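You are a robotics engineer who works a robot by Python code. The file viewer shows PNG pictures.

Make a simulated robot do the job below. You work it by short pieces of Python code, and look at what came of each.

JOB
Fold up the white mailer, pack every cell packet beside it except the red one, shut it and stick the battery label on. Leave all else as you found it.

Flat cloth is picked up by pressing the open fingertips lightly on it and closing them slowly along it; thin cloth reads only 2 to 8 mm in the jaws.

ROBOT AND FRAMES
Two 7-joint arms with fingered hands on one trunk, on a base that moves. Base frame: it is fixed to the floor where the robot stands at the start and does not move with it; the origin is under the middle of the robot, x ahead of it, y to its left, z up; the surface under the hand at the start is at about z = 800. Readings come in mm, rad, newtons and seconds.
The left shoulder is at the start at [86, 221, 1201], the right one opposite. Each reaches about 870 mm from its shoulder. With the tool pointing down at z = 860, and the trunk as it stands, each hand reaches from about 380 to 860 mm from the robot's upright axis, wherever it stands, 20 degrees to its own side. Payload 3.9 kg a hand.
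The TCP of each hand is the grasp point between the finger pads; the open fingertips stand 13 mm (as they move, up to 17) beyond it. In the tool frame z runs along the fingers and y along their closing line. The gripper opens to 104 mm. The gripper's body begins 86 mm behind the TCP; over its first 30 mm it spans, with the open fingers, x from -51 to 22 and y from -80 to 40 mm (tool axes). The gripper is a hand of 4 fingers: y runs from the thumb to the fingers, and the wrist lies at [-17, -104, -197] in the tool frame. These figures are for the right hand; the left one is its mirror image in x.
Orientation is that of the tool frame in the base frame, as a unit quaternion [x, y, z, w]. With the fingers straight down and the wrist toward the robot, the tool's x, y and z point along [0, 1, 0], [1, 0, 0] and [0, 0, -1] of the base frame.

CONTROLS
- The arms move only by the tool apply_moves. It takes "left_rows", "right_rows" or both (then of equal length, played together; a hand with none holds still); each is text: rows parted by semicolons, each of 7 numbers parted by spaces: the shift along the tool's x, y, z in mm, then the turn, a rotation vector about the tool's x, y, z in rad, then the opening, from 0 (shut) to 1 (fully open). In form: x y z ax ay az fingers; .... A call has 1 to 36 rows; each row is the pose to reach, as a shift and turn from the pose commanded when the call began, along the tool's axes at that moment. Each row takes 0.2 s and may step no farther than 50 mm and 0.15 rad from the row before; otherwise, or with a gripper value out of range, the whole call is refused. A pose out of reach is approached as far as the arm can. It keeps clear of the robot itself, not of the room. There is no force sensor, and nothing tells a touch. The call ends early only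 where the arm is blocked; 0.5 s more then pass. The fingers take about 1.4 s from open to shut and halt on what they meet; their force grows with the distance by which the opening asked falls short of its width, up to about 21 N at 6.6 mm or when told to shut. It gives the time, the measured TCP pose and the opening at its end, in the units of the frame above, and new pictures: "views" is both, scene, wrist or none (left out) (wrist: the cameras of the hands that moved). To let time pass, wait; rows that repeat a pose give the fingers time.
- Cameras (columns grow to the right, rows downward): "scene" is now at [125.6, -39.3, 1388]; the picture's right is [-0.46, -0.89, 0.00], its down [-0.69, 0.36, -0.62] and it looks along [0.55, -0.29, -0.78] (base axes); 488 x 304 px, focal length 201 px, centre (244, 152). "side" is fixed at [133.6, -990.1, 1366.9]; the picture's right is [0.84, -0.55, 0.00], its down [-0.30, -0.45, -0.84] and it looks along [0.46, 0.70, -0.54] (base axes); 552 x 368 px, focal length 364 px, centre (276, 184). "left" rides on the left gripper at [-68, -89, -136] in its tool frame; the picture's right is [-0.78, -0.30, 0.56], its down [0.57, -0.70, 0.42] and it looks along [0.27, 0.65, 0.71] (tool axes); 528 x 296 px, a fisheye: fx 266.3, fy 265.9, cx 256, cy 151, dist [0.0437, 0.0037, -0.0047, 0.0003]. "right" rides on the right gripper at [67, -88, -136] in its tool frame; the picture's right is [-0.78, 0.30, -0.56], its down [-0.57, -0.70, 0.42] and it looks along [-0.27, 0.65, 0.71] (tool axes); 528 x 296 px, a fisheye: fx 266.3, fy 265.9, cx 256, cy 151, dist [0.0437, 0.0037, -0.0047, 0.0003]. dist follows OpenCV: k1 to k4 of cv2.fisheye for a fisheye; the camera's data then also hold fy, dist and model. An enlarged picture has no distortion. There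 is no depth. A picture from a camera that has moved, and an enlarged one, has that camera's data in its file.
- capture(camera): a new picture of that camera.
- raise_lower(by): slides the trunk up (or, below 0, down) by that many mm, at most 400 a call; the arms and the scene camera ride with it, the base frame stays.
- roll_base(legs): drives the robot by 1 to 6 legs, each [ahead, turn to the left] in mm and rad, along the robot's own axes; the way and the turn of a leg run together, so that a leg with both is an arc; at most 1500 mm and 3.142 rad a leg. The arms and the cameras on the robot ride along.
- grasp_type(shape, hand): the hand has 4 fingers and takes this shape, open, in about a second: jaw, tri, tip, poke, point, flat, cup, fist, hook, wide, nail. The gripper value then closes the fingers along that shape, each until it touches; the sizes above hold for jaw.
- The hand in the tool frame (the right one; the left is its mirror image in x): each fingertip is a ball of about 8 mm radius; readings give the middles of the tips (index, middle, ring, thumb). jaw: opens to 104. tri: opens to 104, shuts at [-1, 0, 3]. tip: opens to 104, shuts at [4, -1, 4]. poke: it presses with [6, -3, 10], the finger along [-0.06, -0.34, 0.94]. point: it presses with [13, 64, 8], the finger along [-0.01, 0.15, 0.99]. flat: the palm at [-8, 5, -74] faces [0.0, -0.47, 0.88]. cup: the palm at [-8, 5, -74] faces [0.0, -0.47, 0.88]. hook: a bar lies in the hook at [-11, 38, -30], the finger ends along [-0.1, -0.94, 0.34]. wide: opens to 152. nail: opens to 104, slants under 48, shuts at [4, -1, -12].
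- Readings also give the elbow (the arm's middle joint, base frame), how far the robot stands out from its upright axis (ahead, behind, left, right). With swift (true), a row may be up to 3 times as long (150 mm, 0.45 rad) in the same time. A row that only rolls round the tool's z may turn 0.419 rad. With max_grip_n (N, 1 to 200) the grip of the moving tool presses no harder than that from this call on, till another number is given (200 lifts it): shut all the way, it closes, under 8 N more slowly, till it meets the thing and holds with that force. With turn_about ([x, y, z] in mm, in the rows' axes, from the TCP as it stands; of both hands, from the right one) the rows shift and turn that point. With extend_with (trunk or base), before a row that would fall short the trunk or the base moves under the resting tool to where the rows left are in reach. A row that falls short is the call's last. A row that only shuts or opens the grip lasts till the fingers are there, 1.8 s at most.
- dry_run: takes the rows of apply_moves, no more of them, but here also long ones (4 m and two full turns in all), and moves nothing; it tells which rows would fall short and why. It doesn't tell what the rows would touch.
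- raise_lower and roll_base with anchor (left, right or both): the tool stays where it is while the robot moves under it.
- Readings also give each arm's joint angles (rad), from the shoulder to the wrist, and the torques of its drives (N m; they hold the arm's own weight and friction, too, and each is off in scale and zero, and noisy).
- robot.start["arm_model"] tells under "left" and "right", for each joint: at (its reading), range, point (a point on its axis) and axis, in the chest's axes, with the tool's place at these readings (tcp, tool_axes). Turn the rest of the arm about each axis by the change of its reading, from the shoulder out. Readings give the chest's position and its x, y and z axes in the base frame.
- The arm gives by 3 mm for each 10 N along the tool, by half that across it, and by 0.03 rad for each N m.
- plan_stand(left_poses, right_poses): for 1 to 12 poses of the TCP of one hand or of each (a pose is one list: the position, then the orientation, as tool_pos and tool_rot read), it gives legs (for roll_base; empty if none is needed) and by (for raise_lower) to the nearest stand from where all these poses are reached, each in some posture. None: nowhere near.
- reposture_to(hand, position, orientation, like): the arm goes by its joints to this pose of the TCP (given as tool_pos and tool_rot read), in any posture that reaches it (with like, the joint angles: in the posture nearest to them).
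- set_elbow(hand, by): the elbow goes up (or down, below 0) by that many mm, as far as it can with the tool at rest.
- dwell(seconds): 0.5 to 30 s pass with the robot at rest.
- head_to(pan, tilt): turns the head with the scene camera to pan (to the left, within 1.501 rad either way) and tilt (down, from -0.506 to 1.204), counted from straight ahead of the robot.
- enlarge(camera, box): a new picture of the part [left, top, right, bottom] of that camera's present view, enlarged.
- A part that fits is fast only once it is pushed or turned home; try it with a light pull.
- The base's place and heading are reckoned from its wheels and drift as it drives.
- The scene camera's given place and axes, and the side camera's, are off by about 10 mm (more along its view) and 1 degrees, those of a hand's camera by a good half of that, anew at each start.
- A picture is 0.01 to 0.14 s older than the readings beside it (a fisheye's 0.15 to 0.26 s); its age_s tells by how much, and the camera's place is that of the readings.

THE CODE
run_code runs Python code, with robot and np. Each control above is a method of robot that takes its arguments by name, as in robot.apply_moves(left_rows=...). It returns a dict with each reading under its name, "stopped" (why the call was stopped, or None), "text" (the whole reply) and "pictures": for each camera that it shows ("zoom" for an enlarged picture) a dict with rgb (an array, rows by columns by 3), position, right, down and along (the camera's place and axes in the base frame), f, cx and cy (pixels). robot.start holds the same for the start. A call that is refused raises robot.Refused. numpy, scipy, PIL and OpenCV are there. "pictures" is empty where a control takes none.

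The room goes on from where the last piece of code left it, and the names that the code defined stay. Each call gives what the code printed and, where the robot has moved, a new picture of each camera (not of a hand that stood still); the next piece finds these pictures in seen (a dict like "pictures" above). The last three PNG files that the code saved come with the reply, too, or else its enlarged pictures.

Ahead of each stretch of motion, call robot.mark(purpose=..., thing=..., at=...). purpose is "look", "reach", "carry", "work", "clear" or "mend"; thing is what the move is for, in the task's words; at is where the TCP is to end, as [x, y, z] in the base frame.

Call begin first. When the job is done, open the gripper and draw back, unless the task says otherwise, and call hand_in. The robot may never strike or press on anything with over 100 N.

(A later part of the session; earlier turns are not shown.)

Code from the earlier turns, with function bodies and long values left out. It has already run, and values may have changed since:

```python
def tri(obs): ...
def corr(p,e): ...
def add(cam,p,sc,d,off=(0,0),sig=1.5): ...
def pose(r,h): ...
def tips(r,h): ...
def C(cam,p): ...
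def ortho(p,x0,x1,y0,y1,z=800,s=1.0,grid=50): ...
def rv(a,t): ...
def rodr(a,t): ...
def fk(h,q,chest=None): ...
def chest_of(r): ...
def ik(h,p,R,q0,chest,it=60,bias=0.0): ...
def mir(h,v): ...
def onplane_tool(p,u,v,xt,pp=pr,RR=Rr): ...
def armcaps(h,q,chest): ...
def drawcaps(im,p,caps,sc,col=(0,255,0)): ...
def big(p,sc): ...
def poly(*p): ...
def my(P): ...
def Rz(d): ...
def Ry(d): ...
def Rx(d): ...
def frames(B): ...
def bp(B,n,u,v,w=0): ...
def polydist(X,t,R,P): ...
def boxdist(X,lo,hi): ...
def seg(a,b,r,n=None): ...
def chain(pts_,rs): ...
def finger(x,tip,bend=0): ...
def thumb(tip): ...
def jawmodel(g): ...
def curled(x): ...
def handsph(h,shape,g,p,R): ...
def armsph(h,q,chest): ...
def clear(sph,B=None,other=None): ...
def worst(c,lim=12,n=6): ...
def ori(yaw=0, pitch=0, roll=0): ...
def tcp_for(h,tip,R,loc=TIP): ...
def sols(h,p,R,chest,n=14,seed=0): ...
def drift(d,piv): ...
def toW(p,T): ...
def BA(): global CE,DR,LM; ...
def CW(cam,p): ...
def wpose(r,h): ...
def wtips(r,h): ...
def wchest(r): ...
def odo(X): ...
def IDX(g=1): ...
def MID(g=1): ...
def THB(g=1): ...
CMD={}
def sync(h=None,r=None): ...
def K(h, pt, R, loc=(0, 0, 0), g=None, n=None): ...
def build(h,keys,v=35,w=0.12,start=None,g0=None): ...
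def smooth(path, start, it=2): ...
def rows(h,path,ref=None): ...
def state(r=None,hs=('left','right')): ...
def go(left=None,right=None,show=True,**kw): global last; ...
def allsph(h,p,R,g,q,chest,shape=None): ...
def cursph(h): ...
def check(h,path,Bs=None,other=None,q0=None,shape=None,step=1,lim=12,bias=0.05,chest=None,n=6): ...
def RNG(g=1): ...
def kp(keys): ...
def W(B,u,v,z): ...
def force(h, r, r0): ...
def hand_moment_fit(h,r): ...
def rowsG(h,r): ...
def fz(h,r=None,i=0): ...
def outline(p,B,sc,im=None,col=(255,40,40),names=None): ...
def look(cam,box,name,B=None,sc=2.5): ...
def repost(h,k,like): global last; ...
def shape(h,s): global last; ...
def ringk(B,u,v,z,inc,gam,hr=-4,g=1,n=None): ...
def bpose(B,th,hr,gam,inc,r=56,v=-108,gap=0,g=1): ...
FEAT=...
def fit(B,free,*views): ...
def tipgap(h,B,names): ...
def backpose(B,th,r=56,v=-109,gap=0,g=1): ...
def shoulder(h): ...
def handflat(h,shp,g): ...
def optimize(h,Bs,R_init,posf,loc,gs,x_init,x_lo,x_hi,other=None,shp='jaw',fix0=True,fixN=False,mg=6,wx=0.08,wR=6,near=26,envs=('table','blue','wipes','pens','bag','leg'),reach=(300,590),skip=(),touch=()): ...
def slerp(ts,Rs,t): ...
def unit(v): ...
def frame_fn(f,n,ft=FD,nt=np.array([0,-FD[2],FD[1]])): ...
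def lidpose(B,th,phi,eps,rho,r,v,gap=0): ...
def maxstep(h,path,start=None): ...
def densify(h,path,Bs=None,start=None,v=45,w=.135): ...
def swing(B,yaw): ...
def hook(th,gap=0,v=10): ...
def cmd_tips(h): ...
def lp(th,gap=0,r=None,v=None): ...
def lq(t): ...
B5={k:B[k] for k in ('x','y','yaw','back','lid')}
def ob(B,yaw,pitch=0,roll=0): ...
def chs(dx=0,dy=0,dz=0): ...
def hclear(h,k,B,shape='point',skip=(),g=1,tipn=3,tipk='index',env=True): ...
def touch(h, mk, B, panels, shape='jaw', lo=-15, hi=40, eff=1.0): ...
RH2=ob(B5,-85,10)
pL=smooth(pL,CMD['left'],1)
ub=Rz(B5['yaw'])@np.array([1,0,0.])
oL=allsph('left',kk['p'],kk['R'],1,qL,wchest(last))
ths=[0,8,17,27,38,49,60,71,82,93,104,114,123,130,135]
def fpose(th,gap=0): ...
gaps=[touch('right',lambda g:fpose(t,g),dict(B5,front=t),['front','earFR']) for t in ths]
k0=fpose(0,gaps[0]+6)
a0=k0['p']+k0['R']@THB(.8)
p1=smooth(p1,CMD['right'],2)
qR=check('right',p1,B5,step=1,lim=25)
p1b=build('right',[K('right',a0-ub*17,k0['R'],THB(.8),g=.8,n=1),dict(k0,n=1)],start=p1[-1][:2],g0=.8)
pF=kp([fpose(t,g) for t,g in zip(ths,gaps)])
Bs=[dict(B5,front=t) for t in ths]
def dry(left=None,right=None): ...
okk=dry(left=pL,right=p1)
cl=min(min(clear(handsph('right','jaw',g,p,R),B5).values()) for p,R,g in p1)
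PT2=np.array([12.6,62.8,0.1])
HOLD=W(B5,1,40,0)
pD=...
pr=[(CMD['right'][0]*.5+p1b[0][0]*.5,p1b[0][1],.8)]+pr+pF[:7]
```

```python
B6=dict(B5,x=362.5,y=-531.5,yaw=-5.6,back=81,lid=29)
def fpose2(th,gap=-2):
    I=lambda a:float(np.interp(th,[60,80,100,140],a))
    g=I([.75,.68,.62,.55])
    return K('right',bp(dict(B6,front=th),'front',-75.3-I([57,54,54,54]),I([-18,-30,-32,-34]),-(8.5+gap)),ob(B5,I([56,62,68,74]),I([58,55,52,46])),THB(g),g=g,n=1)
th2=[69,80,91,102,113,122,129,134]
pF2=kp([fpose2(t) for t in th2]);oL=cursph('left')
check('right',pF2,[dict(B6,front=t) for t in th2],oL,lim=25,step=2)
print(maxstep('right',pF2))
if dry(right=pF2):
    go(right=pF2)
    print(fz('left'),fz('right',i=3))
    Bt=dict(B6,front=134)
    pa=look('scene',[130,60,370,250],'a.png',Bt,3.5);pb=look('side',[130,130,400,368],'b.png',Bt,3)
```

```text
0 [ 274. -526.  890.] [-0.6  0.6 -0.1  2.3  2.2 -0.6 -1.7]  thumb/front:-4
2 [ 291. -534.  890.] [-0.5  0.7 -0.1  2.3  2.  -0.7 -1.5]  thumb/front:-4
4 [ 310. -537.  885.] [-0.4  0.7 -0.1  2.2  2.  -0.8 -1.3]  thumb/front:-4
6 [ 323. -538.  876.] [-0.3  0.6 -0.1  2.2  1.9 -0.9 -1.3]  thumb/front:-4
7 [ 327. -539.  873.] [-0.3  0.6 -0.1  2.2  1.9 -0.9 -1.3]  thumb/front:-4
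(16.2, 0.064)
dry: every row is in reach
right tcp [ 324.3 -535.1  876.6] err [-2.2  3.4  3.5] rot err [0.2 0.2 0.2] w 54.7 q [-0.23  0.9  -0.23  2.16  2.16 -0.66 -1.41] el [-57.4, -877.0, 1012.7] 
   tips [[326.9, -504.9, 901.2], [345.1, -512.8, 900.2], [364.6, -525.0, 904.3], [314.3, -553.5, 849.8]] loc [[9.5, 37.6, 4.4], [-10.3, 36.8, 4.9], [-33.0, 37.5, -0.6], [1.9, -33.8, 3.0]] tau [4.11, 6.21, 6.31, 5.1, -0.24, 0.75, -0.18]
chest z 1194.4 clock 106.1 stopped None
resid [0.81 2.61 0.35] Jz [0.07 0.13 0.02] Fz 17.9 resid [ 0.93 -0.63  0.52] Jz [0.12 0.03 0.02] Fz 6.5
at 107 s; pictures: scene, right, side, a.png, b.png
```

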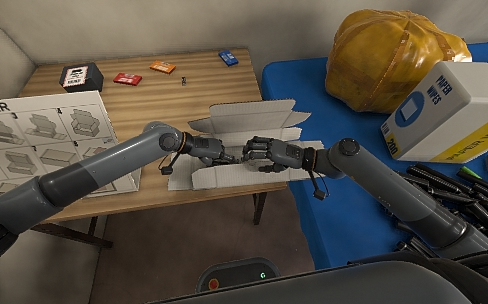

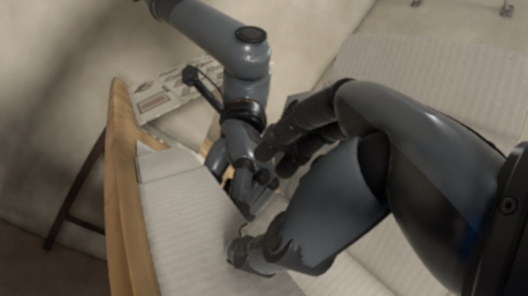

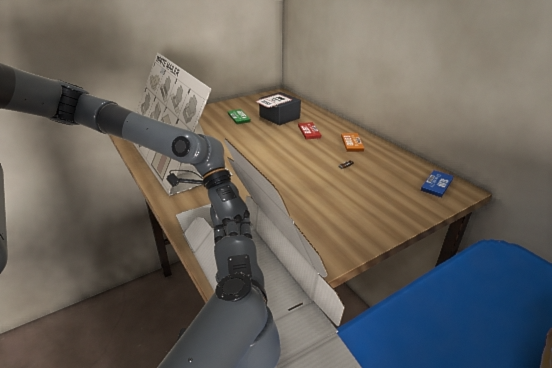

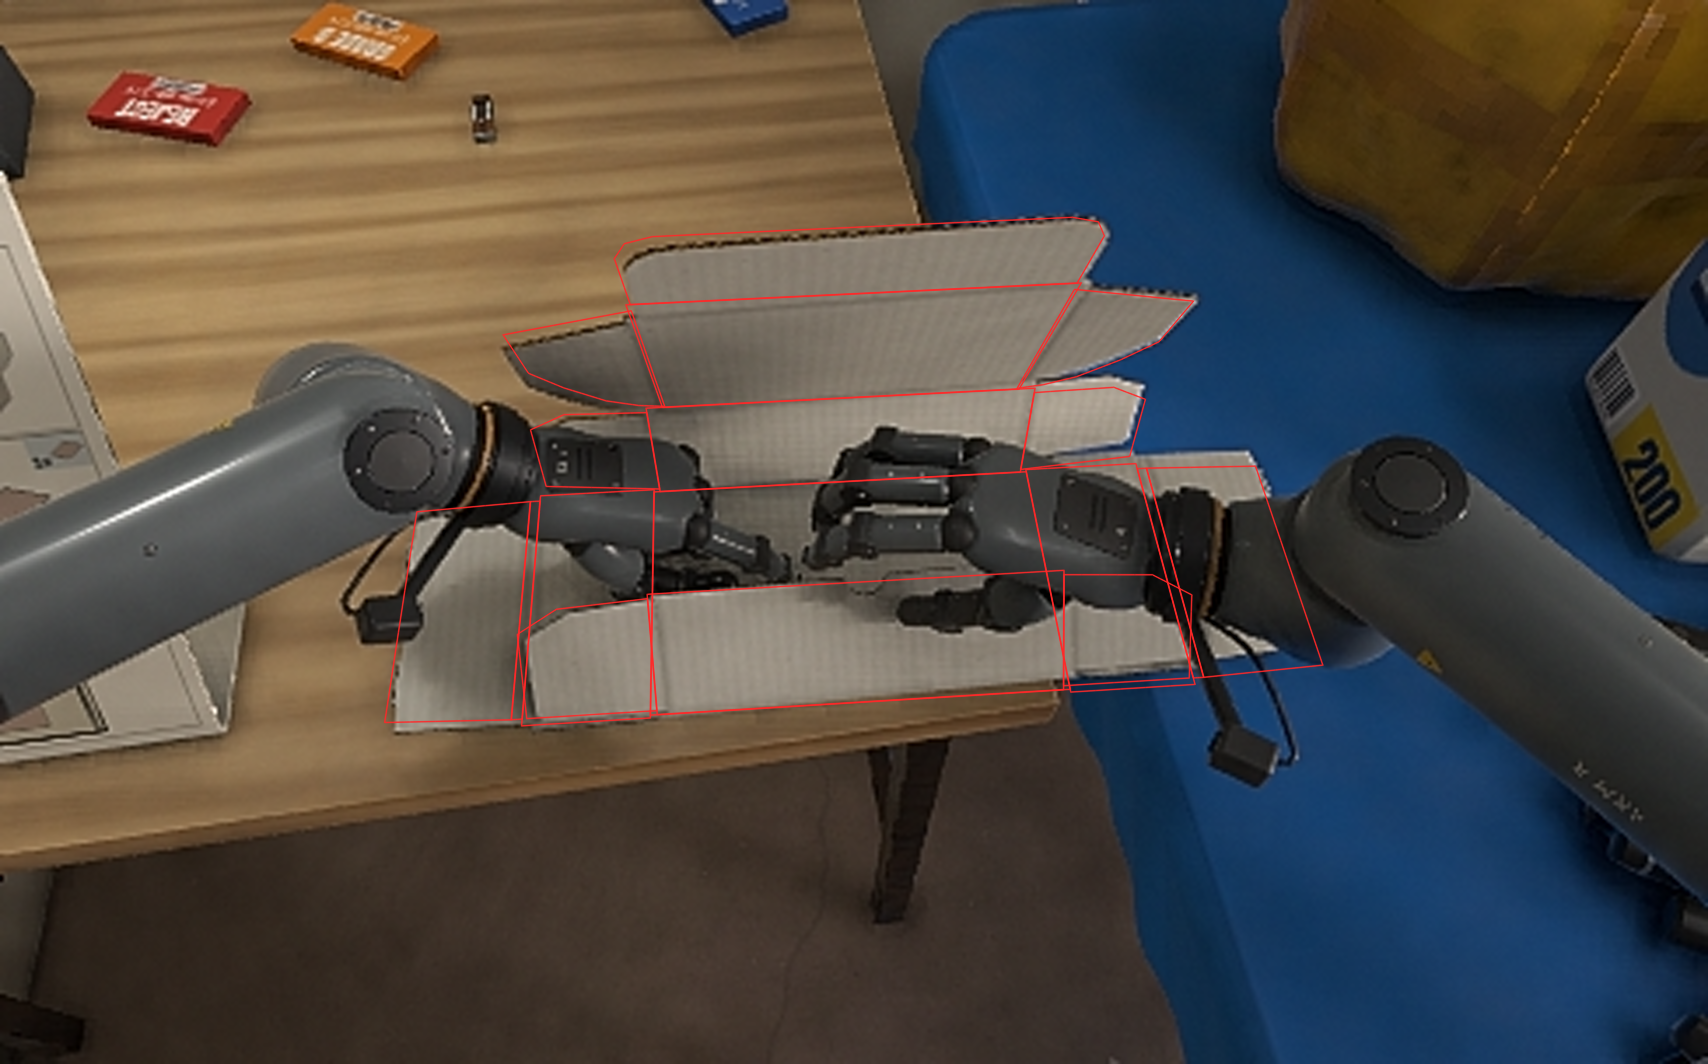

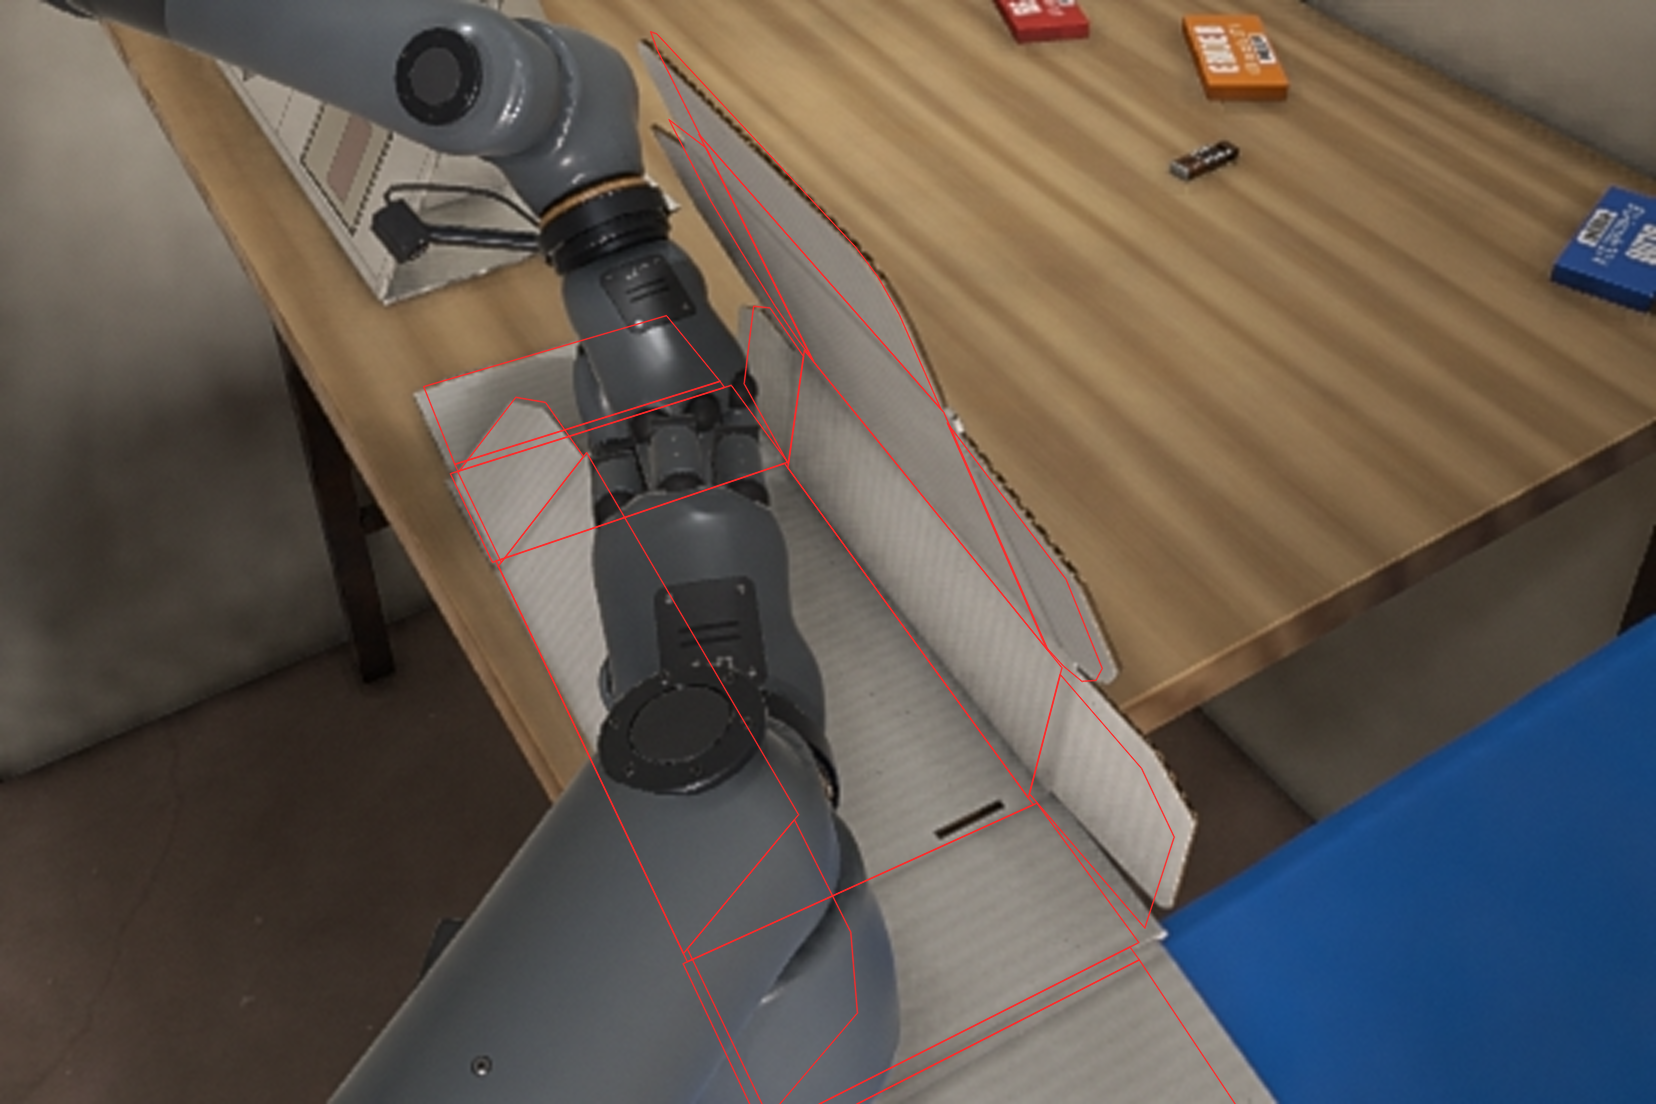

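```python
print({k:FEAT[k] for k in FEAT})
B7=fit(dict(B6,front=134),['x','y','yaw','back','lid','front'],(pa,{'inLF':(394,733),'inRB':(1252,451),'dustL':(503,348),'dustR':(1197,297),'earFL':(527,637)}),(pb,{'inLF':(415,394),'outRB':(1167,936),'dustL':(652,126),'earFL':(518,398)}))
state()
```

```text
{'slotLF0': ('base', -55.5, 112), 'slotLF1': ('base', -24.5, 112), 'slotLB0': ('base', 24.7, 112), 'slotLB1': ('base', 55.6, 112), 'slotRF0': ('base', -55.5, -112), 'slotRF1': ('base', -24.5, -112), 'slotRB0': ('base', 24.7, -112), 'slotRB1': ('base', 55.6, -112), 'inLF': ('inL', -70, 265.5), 'inLB': ('inL', 70, 265.5), 'inRF': ('inR', -70, -265.5), 'inRB': ('inR', 70, -265.5), 'outLF': ('outL', -77, 190), 'outLB': ('outL', 77, 190), 'outRF': ('outR', -77, -190), 'outRB': ('outR', 77, -190), 'earBL': ('earBL', 128, 186.5), 'earBR': ('earBR', 128, -186.5), 'earFL': ('earFL', -128, 186.5), 'earFR': ('earFR', -128, -186.5), 'earBL2': ('earBL', 140, 164), 'earBR2': ('earBR', 140, -164), 'earFL2': ('earFL', -140, 164), 'earFR2': ('earFR', -140, -164), 'dustL': ('dustL', 266, 169), 'dustR': ('dustR', 266, -169), 'dustL2': ('dustL', 213, 169), 'dustR2': ('dustR', 213, -169), 'lidL': ('lid', 295.5, 107), 'lidR': ('lid', 295.5, -107), 'frontL': ('front', -145.5, 116), 'frontR': ('front', -145.5, -116), 'backL': ('back', 146, 116), 'backR': ('back', 146, -116), 'notchL': ('front', -145.5, 10), 'notchR': ('front', -145.5, -10), 'baseFL': ('base', -76.5, 117), 'baseFR': ('base', -76.5, -117), 'baseBL': ('base', 76.5, 117), 'baseBR': ('base', 76.5, -117), 'tuckL': ('tuck', 354, 97), 'tuckR': ('tuck', 354, -97)}
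{'x': 365.4, 'y': -535.3, 'yaw': -3.6, 'back': 83.5, 'lid': 27.6, 'front': 135.3} rms px 2.1 [('earFL', [-1.0, 6.0])]
left tcp [ 380.8 -432.9  794.6] err [ 0.9 -3.1  7.9] rot err [-1.9 -0.2  0.6] w 96.0 q [ 0.67  0.83 -1.04  1.85  1.57 -0.77 -0.8 ] el [177.5, -33.6, 1048.0] 
   tips [[367.4, -494.3, 809.1], [391.5, -414.6, 848.0], [411.4, -410.3, 852.4], [362.4, -456.5, 826.8]] loc [[-12.6, 63.3, -1.5], [10.7, -6.9, -56.0], [30.6, -10.5, -61.2], [-18.0, 30.0, -26.7]] tau [7.65, 5.12, 1.48, 1.74, -1.0, -2.25, -0.1]
right tcp [ 324.3 -535.1  876.6] err [-2.2  3.4  3.5] rot err [0.2 0.2 0.2] w 54.7 q [-0.23  0.9  -0.23  2.16  2.16 -0.66 -1.41] el [-57.4, -877.0, 1012.7] 
   tips [[326.9, -504.9, 901.2], [345.1, -512.8, 900.2], [364.6, -525.0, 904.3], [314.3, -553.5, 849.8]] loc [[9.5, 37.6, 4.4], [-10.3, 36.8, 4.9], [-33.0, 37.5, -0.6], [1.9, -33.8, 3.0]] tau [4.11, 6.21, 6.31, 5.1, -0.24, 0.75, -0.18]
chest z 1194.4 clock 106.1 stopped None
at 107 s; pictures: none, as the robot has not moved
```

```python
B8=dict(B7,front=76)
IX0=np.array([7,5.,4])
def ebpose(te,gap=0,Bx=None):
    I=lambda a:float(np.interp(te,[0,45,90,135],a))
    Bx=dict(B8,earBR=te,back=I([90,90,86,81]))
    p=bp(Bx,'earBR',102,-114.5-I([54,54,55,56]),-(9+gap));p[2]=829
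    return K('right',p,ob(B8,I([84,78,68,58]),I([46,47,48,48])),IX0,g=0,n=1),Bx
tes=[-5,8,22,38,54,70,86,101,114,125,133]
gB=[touch('right',lambda g:ebpose(t,g)[0],ebpose(t)[1],['earBR']) for t in tes];print(np.round(gB,1))
kB=[ebpose(t,g) for t,g in zip(tes,gB)];pB=kp([k for k,b in kB]);BsB=[b for k,b in kB]
oL=cursph('left')
ub=Rz(B8['yaw'])@np.array([1,0,0.]);vb=Rz(B8['yaw'])@np.array([0,1,0.])
# release of the front wall and the way to the rear of the back ear
def frel(th,v,r=56):
    return K('right',bp(dict(B7,front=th),'front',-75.3-r,v,-9),ob(B5,74,46),THB(.55),g=.55,n=1)
s0=kB[0][0];a0=s0['p']+s0['R']@IX0
pr=build('right',[frel(115,-30,57),frel(95,-34,59),frel(78,-42,64),K('right',W(B8,-104,-70,84),ob(B8,74,46),THB(.5),g=.5,n=1)])
pm=build('right',[K('right',W(B8,-60,-185,100),ob(B8,76,46),THB(.2),g=.2),K('right',W(B8,50,-228,62),ob(B8,82,46),IX0,g=0),K('right',a0+ub*22-vb*45+[0,0,4],s0['R'],IX0,g=0),K('right',a0+ub*16,s0['R'],IX0,g=0)],start=pr[-1][:2],g0=.5,v=40)
pm=smooth(pm,pr[-1][:2],1)
print('release');q=check('right',pr,B8,oL,lim=12)
print('move');q=check('right',pm,B8,oL,q0=q,lim=22)
print('ear');q=check('right',pB,BsB,oL,q0=q,lim=15)
print(maxstep('right',pr+pm+pB));dry(right=pr+pm+pB)
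```

```text
[3.4 1.9 1.2 0.8 0.7 1.  1.2 1.4 1.6 3.3 5.7]
release
0 [ 314. -539.  884.] [-0.3  0.9 -0.2  2.2  2.1 -0.7 -1.4]  thumb/front:11
1 [ 294. -542.  889.] [-0.4  0.9 -0.1  2.3  2.1 -0.7 -1.3]  thumb/front:-6
2 [ 275. -549.  890.] [-0.5  0.8 -0.1  2.3  2.1 -0.8 -1.4]  thumb/front:-4
3 [ 265. -577.  910.] [-0.5  0.8  0.1  2.3  2.1 -0.9 -1.3]  thumb/front:8
move
0 [ 273. -609.  911.] [-0.5  0.8  0.2  2.3  2.1 -1.1 -1.3]  thumb/front:8 thumb/earFR:15
1 [ 281. -641.  912.] [-0.5  0.7  0.2  2.2  2.2 -1.2 -1.3]  thumb/earFR:17 thumb/front:17
2 [ 289. -673.  914.] [-0.4  0.7  0.3  2.1  2.2 -1.3 -1.3]  
3 [ 302. -702.  911.] [-0.3  0.7  0.3  2.   2.2 -1.4 -1.3]  
4 [ 325. -722.  902.] [-0.2  0.7  0.3  1.8  2.2 -1.5 -1.4]  
5 [ 352. -739.  888.] [-0.1  0.7  0.3  1.6  2.1 -1.5 -1.4]  
6 [ 379. -757.  875.] [ 0.   0.7  0.3  1.4  2.1 -1.6 -1.5]  
7 [ 408. -768.  861.] [ 0.2  0.7  0.2  1.2  2.1 -1.7 -1.5]  
8 [ 439. -768.  847.] [ 0.4  0.7  0.1  1.   2.  -1.7 -1.6]  
9 [ 463. -758.  835.] [ 0.5  0.7  0.1  0.8  2.  -1.8 -1.7]  index/earBR:18
10 [ 470. -739.  830.] [ 0.5  0.6  0.1  0.8  2.  -1.7 -1.7]  index/earBR:13
11 [ 469. -716.  828.] [ 0.5  0.6  0.1  0.9  2.  -1.7 -1.7]  index/earBR:8 thumb/earBR:19
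ear
0 [ 453. -715.  828.] [ 0.4  0.6  0.1  1.   2.  -1.7 -1.6]  index/earBR:-1 thumb/earBR:5
1 [ 439. -717.  828.] [ 0.3  0.6  0.1  1.1  2.  -1.6 -1.6]  index/earBR:-1 thumb/earBR:8 thumb/outR:10 thumb/brR:13 thumb/inR:13
2 [ 425. -715.  828.] [ 0.2  0.6  0.1  1.2  2.  -1.6 -1.6]  index/earBR:-1 thumb/outR:9 thumb/earBR:9 thumb/brR:10 thumb/inR:11
3 [ 410. -709.  828.] [ 0.1  0.6  0.2  1.4  2.  -1.5 -1.5]  index/earBR:-1 thumb/outR:9 thumb/earBR:10 thumb/inR:11 thumb/brR:11
4 [ 398. -700.  828.] [ 0.   0.6  0.2  1.5  2.  -1.5 -1.5]  index/earBR:-1 thumb/outR:9 thumb/brR:11 thumb/earBR:12 thumb/inR:12 mid/earBR:13
5 [ 389. -688.  828.] [-0.   0.5  0.2  1.6  2.  -1.4 -1.5]  index/earBR:-1 thumb/outR:8 mid/earBR:10 thumb/earBR:12 thumb/brR:14
6 [ 384. -674.  828.] [-0.1  0.5  0.2  1.7  2.  -1.3 -1.5]  index/earBR:-1 mid/earBR:6 thumb/outR:8 thumb/earBR:12 ring/dustR:15
7 [ 383. -659.  828.] [-0.2  0.4  0.2  1.8  1.9 -1.2 -1.4]  index/earBR:-1 mid/earBR:3 thumb/outR:8 thumb/base:10 ring/earBR:10 thumb/earBR:12
8 [ 385. -647.  828.] [-0.2  0.4  0.2  1.8  1.9 -1.2 -1.4]  index/earBR:-1 mid/earBR:-0 ring/earBR:4 thumb/base:8 thumb/outR:9 thumb/earBR:10
9 [ 389. -638.  828.] [-0.2  0.4  0.2  1.9  1.8 -1.1 -1.4]  mid/earBR:-1 ring/earBR:0 index/earBR:0 thumb/base:8 thumb/outR:11 thumb/earBR:11
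10 [ 391. -633.  828.] [-0.2  0.3  0.2  1.9  1.8 -1.1 -1.4]  ring/earBR:-1 mid/earBR:-1 index/earBR:3 palm/earFR:5 thumb/base:8 ring/back:10
(36.5, 0.062)
dry: every row is in reach
at 107 s; pictures: scene, side
```

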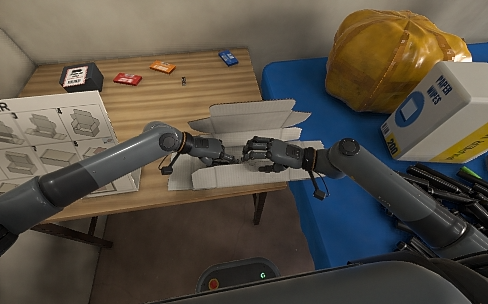

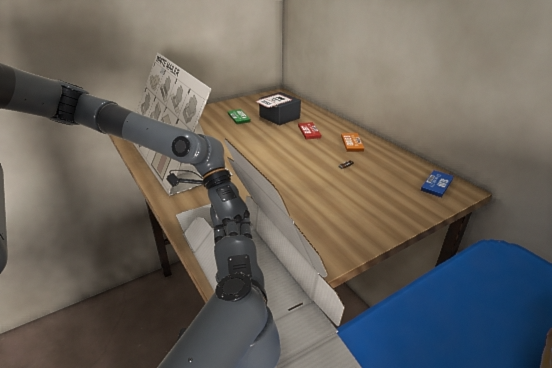

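```python
def ebpose(te,gap=0,Bx=None):
    I=lambda a:float(np.interp(te,[0,45,90,135],a))
    Bx=dict(B8,earBR=te,back=I([90,90,86,82]))
    p=bp(Bx,'earBR',102,-114.5-I([54,54,55,57]),-(9+gap));p[2]=827
    return K('right',p,ob(B8,I([84,78,69,62]),I([46,47,48,48])),IX0,g=0,n=1),Bx
gB=[touch('right',lambda g:ebpose(t,g)[0],ebpose(t)[1],['earBR']) for t in tes]
kB=[ebpose(t,g) for t,g in zip(tes,gB)];pB=kp([k for k,b in kB]);BsB=[b for k,b in kB]
if dry(right=pr+pm+pB):
    robot.mark(purpose='reach',thing='back right ear of the white mailer',at=odo(pm[-1][0]))
    go(right=pr+pm)
    print(fz('left'))
    pa=look('scene',[130,60,370,250],'a.png',B8,3.5);pb=look('side',[130,130,400,368],'b.png',B8,3)
```

```text
dry: every row is in reach
right tcp [ 468.9 -715.7  827.9] err [ 0.1  0.7 -0.3] rot err [ 0.2  0.1 -0.3] w 0.0 q [ 0.49  0.72 -0.16  0.88  2.2  -1.59 -1.72] el [138.0, -829.0, 1019.3] 
   tips [[463.1, -707.7, 828.6], [480.8, -711.6, 828.0], [498.8, -716.3, 830.0], [470.0, -716.6, 824.7]] loc [[7.1, 5.3, 4.5], [-11.0, 4.3, 4.3], [-29.5, 4.7, 1.8], [-1.2, -2.8, 1.7]] tau [12.66, 9.78, 4.81, 6.51, 0.99, -0.17, 0.07]
chest z 1195.0 clock 111.0 stopped None
resid [0.89 2.24 0.32] Jz [0.08 0.13 0.02] Fz 16.0
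at 112 s; pictures: scene, right, left, side, a.png, b.png
```

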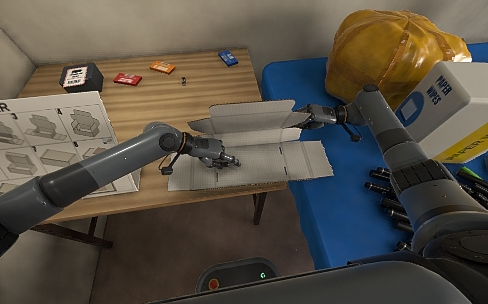

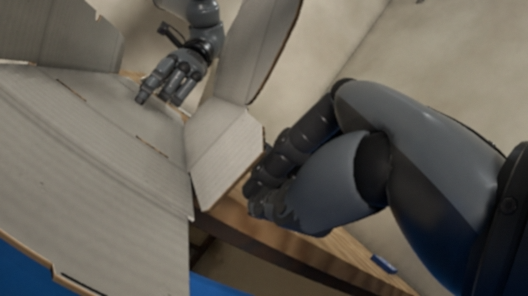

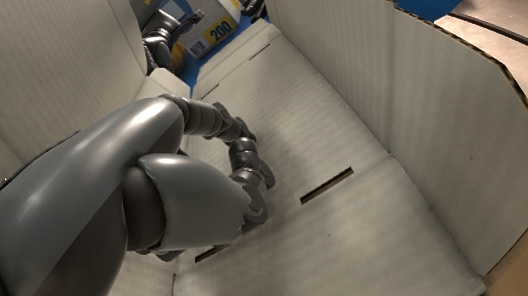

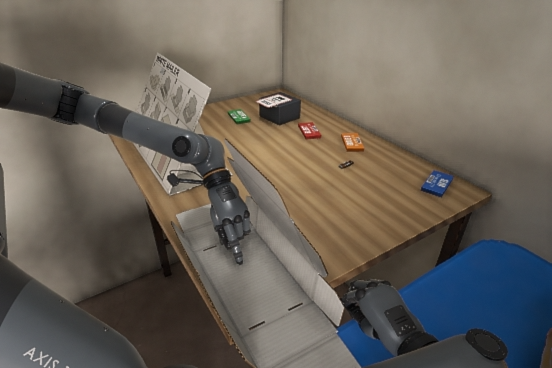

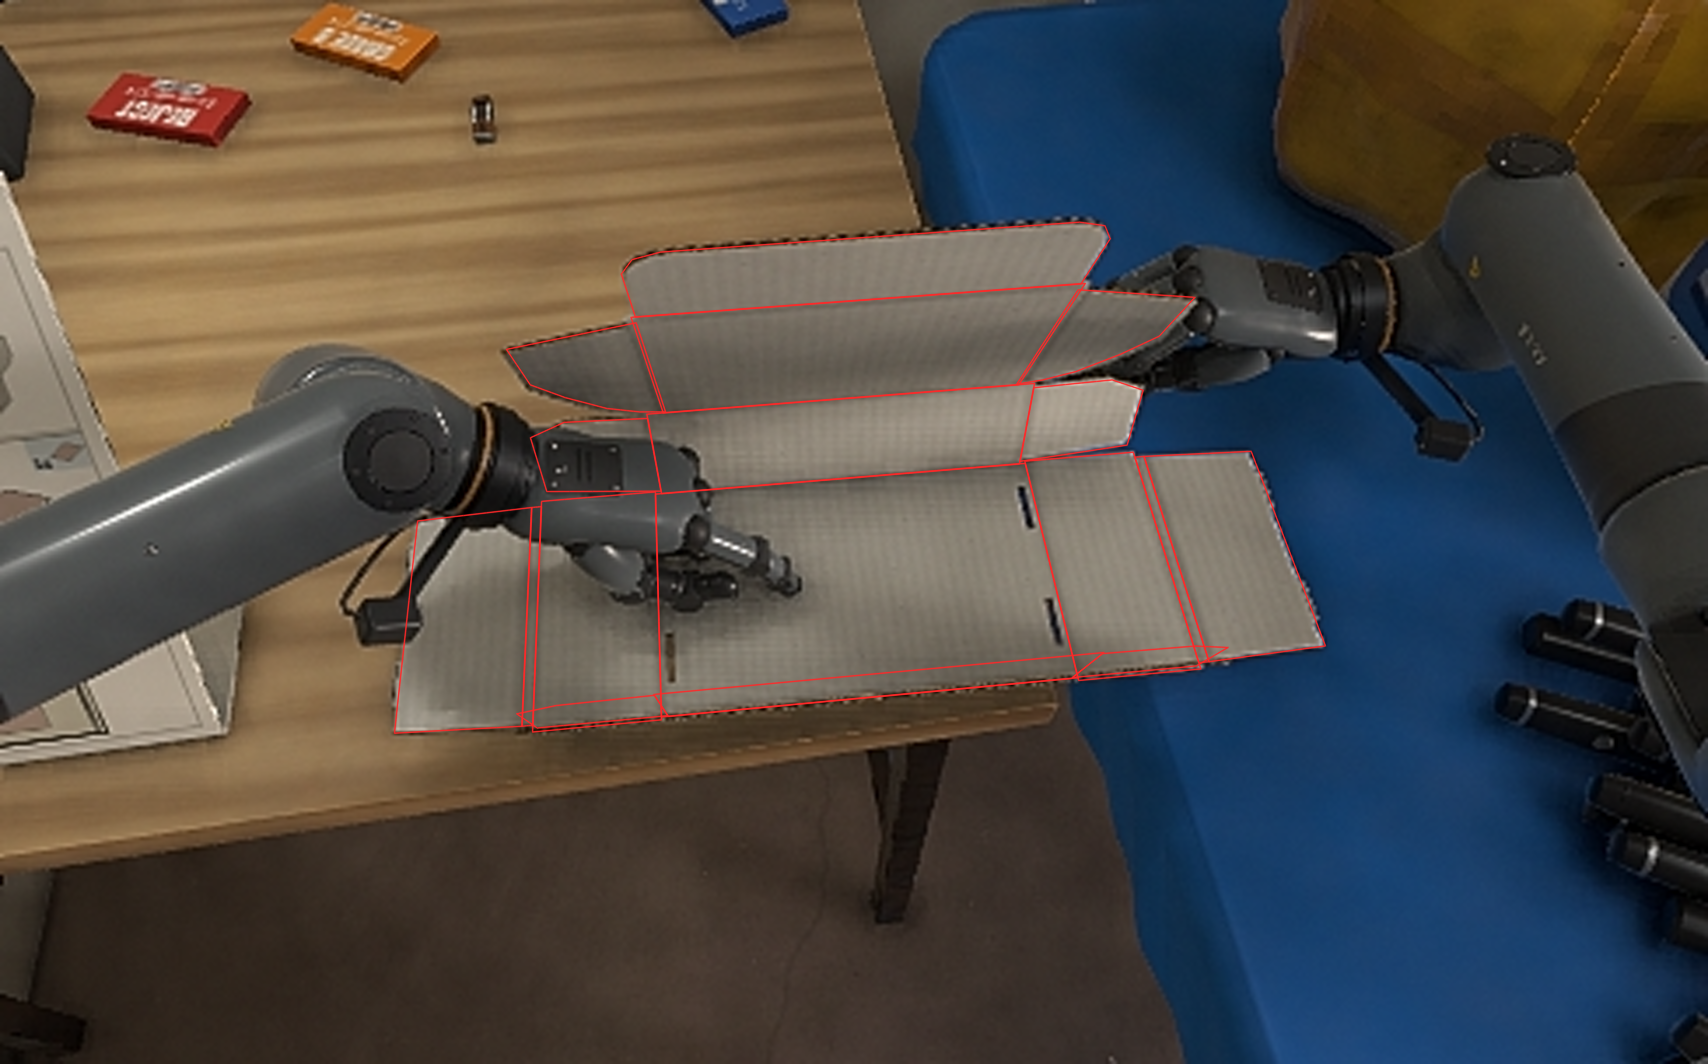

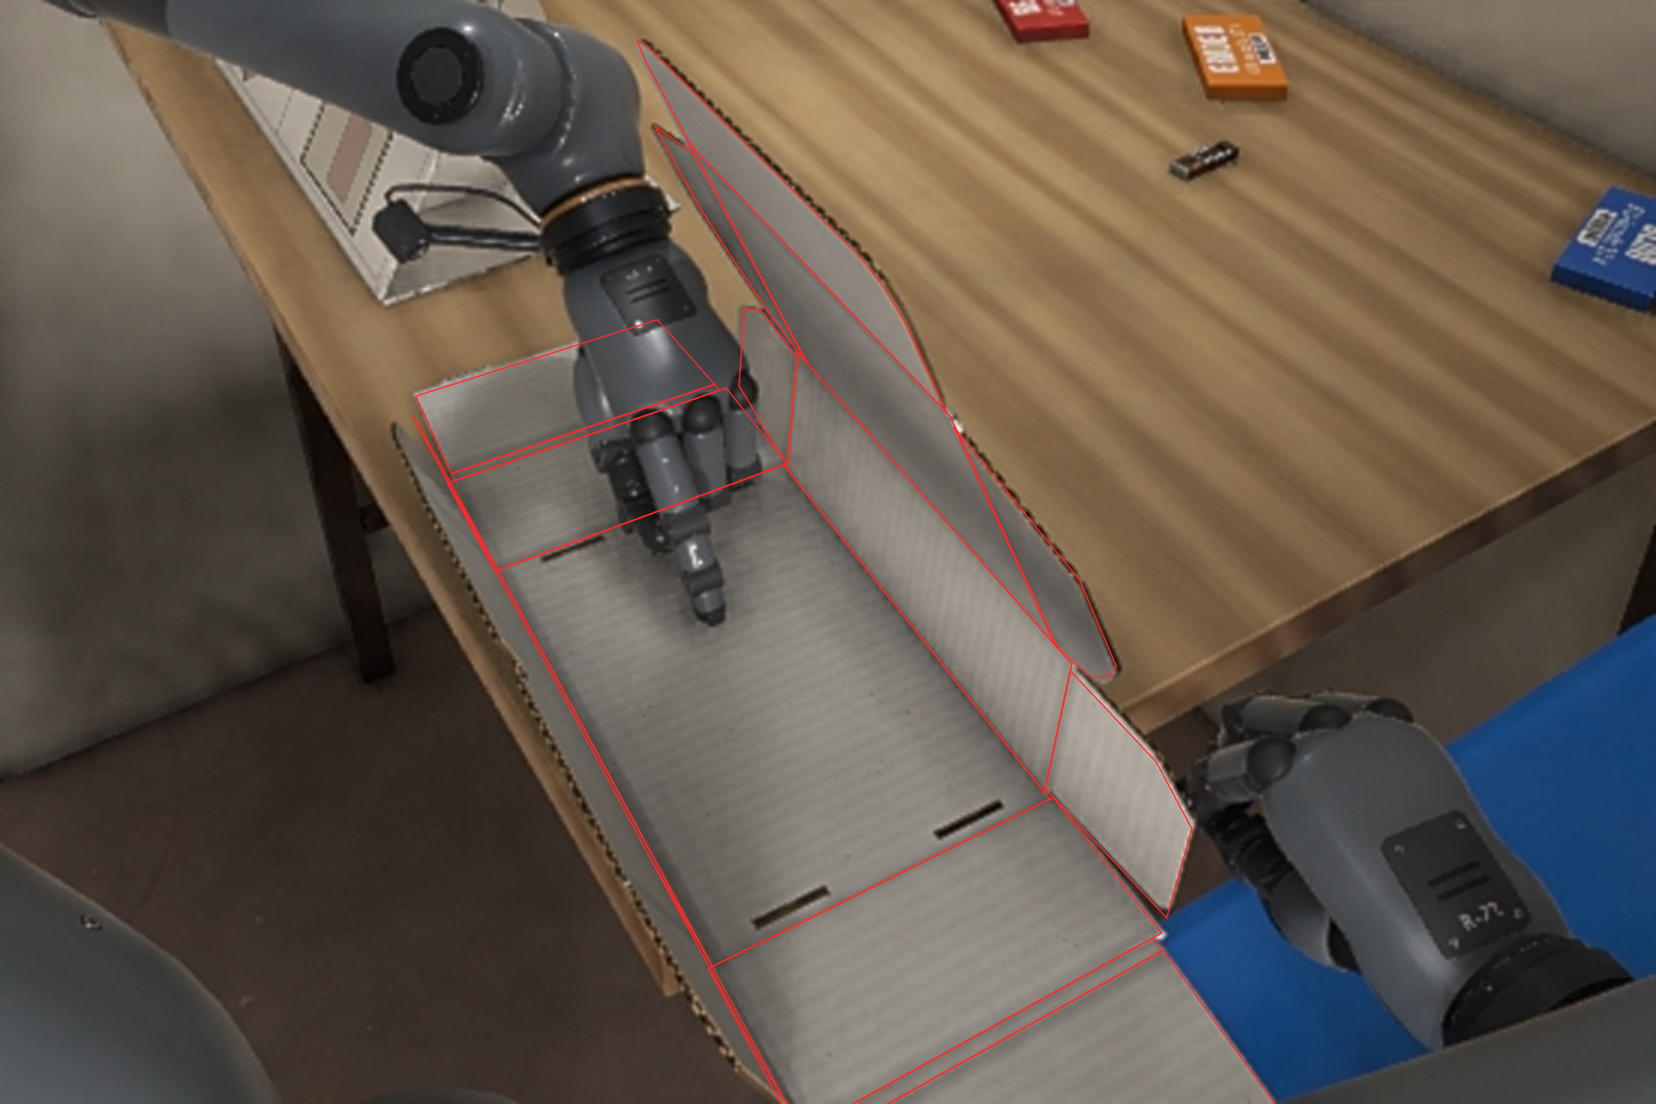

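```python
B8['front']=67
robot.mark(purpose='work',thing='back right ear of the white mailer',at=odo(pB[-1][0]))
go(right=pB[:-1])
print(fz('left'))
Bt=dict(BsB[-2])
Bt['front']=67
pa=look('scene',[130,60,370,250],'a.png',Bt,3.5);pb=look('side',[130,130,400,368],'b.png',Bt,3)
pc=CW('left',seen['left']) if False else None
```

```text
right tcp [ 386.9 -638.   827.3] err [-0.3  0.9  1.3] rot err [ 0.   0.2 -0. ] w 0.0 q [-0.16  0.77 -0.08  1.78  2.25 -0.9  -1.57] el [-38.7, -851.3, 982.8] 
   tips [[384.2, -628.5, 828.2], [399.2, -639.4, 826.3], [414.7, -648.9, 829.5], [387.6, -639.1, 824.1]] loc [[7.1, 5.3, 4.5], [-11.3, 2.6, 4.3], [-29.5, 4.7, 1.8], [-1.2, -2.8, 1.7]] tau [6.19, 6.86, 5.78, 7.2, 0.93, -0.07, 0.06]
chest z 1194.1 clock 114.8 stopped None
resid [0.89 2.31 0.4 ] Jz [0.08 0.13 0.02] Fz 16.3
at 116 s; pictures: scene, right, side, a.png, b.png
```

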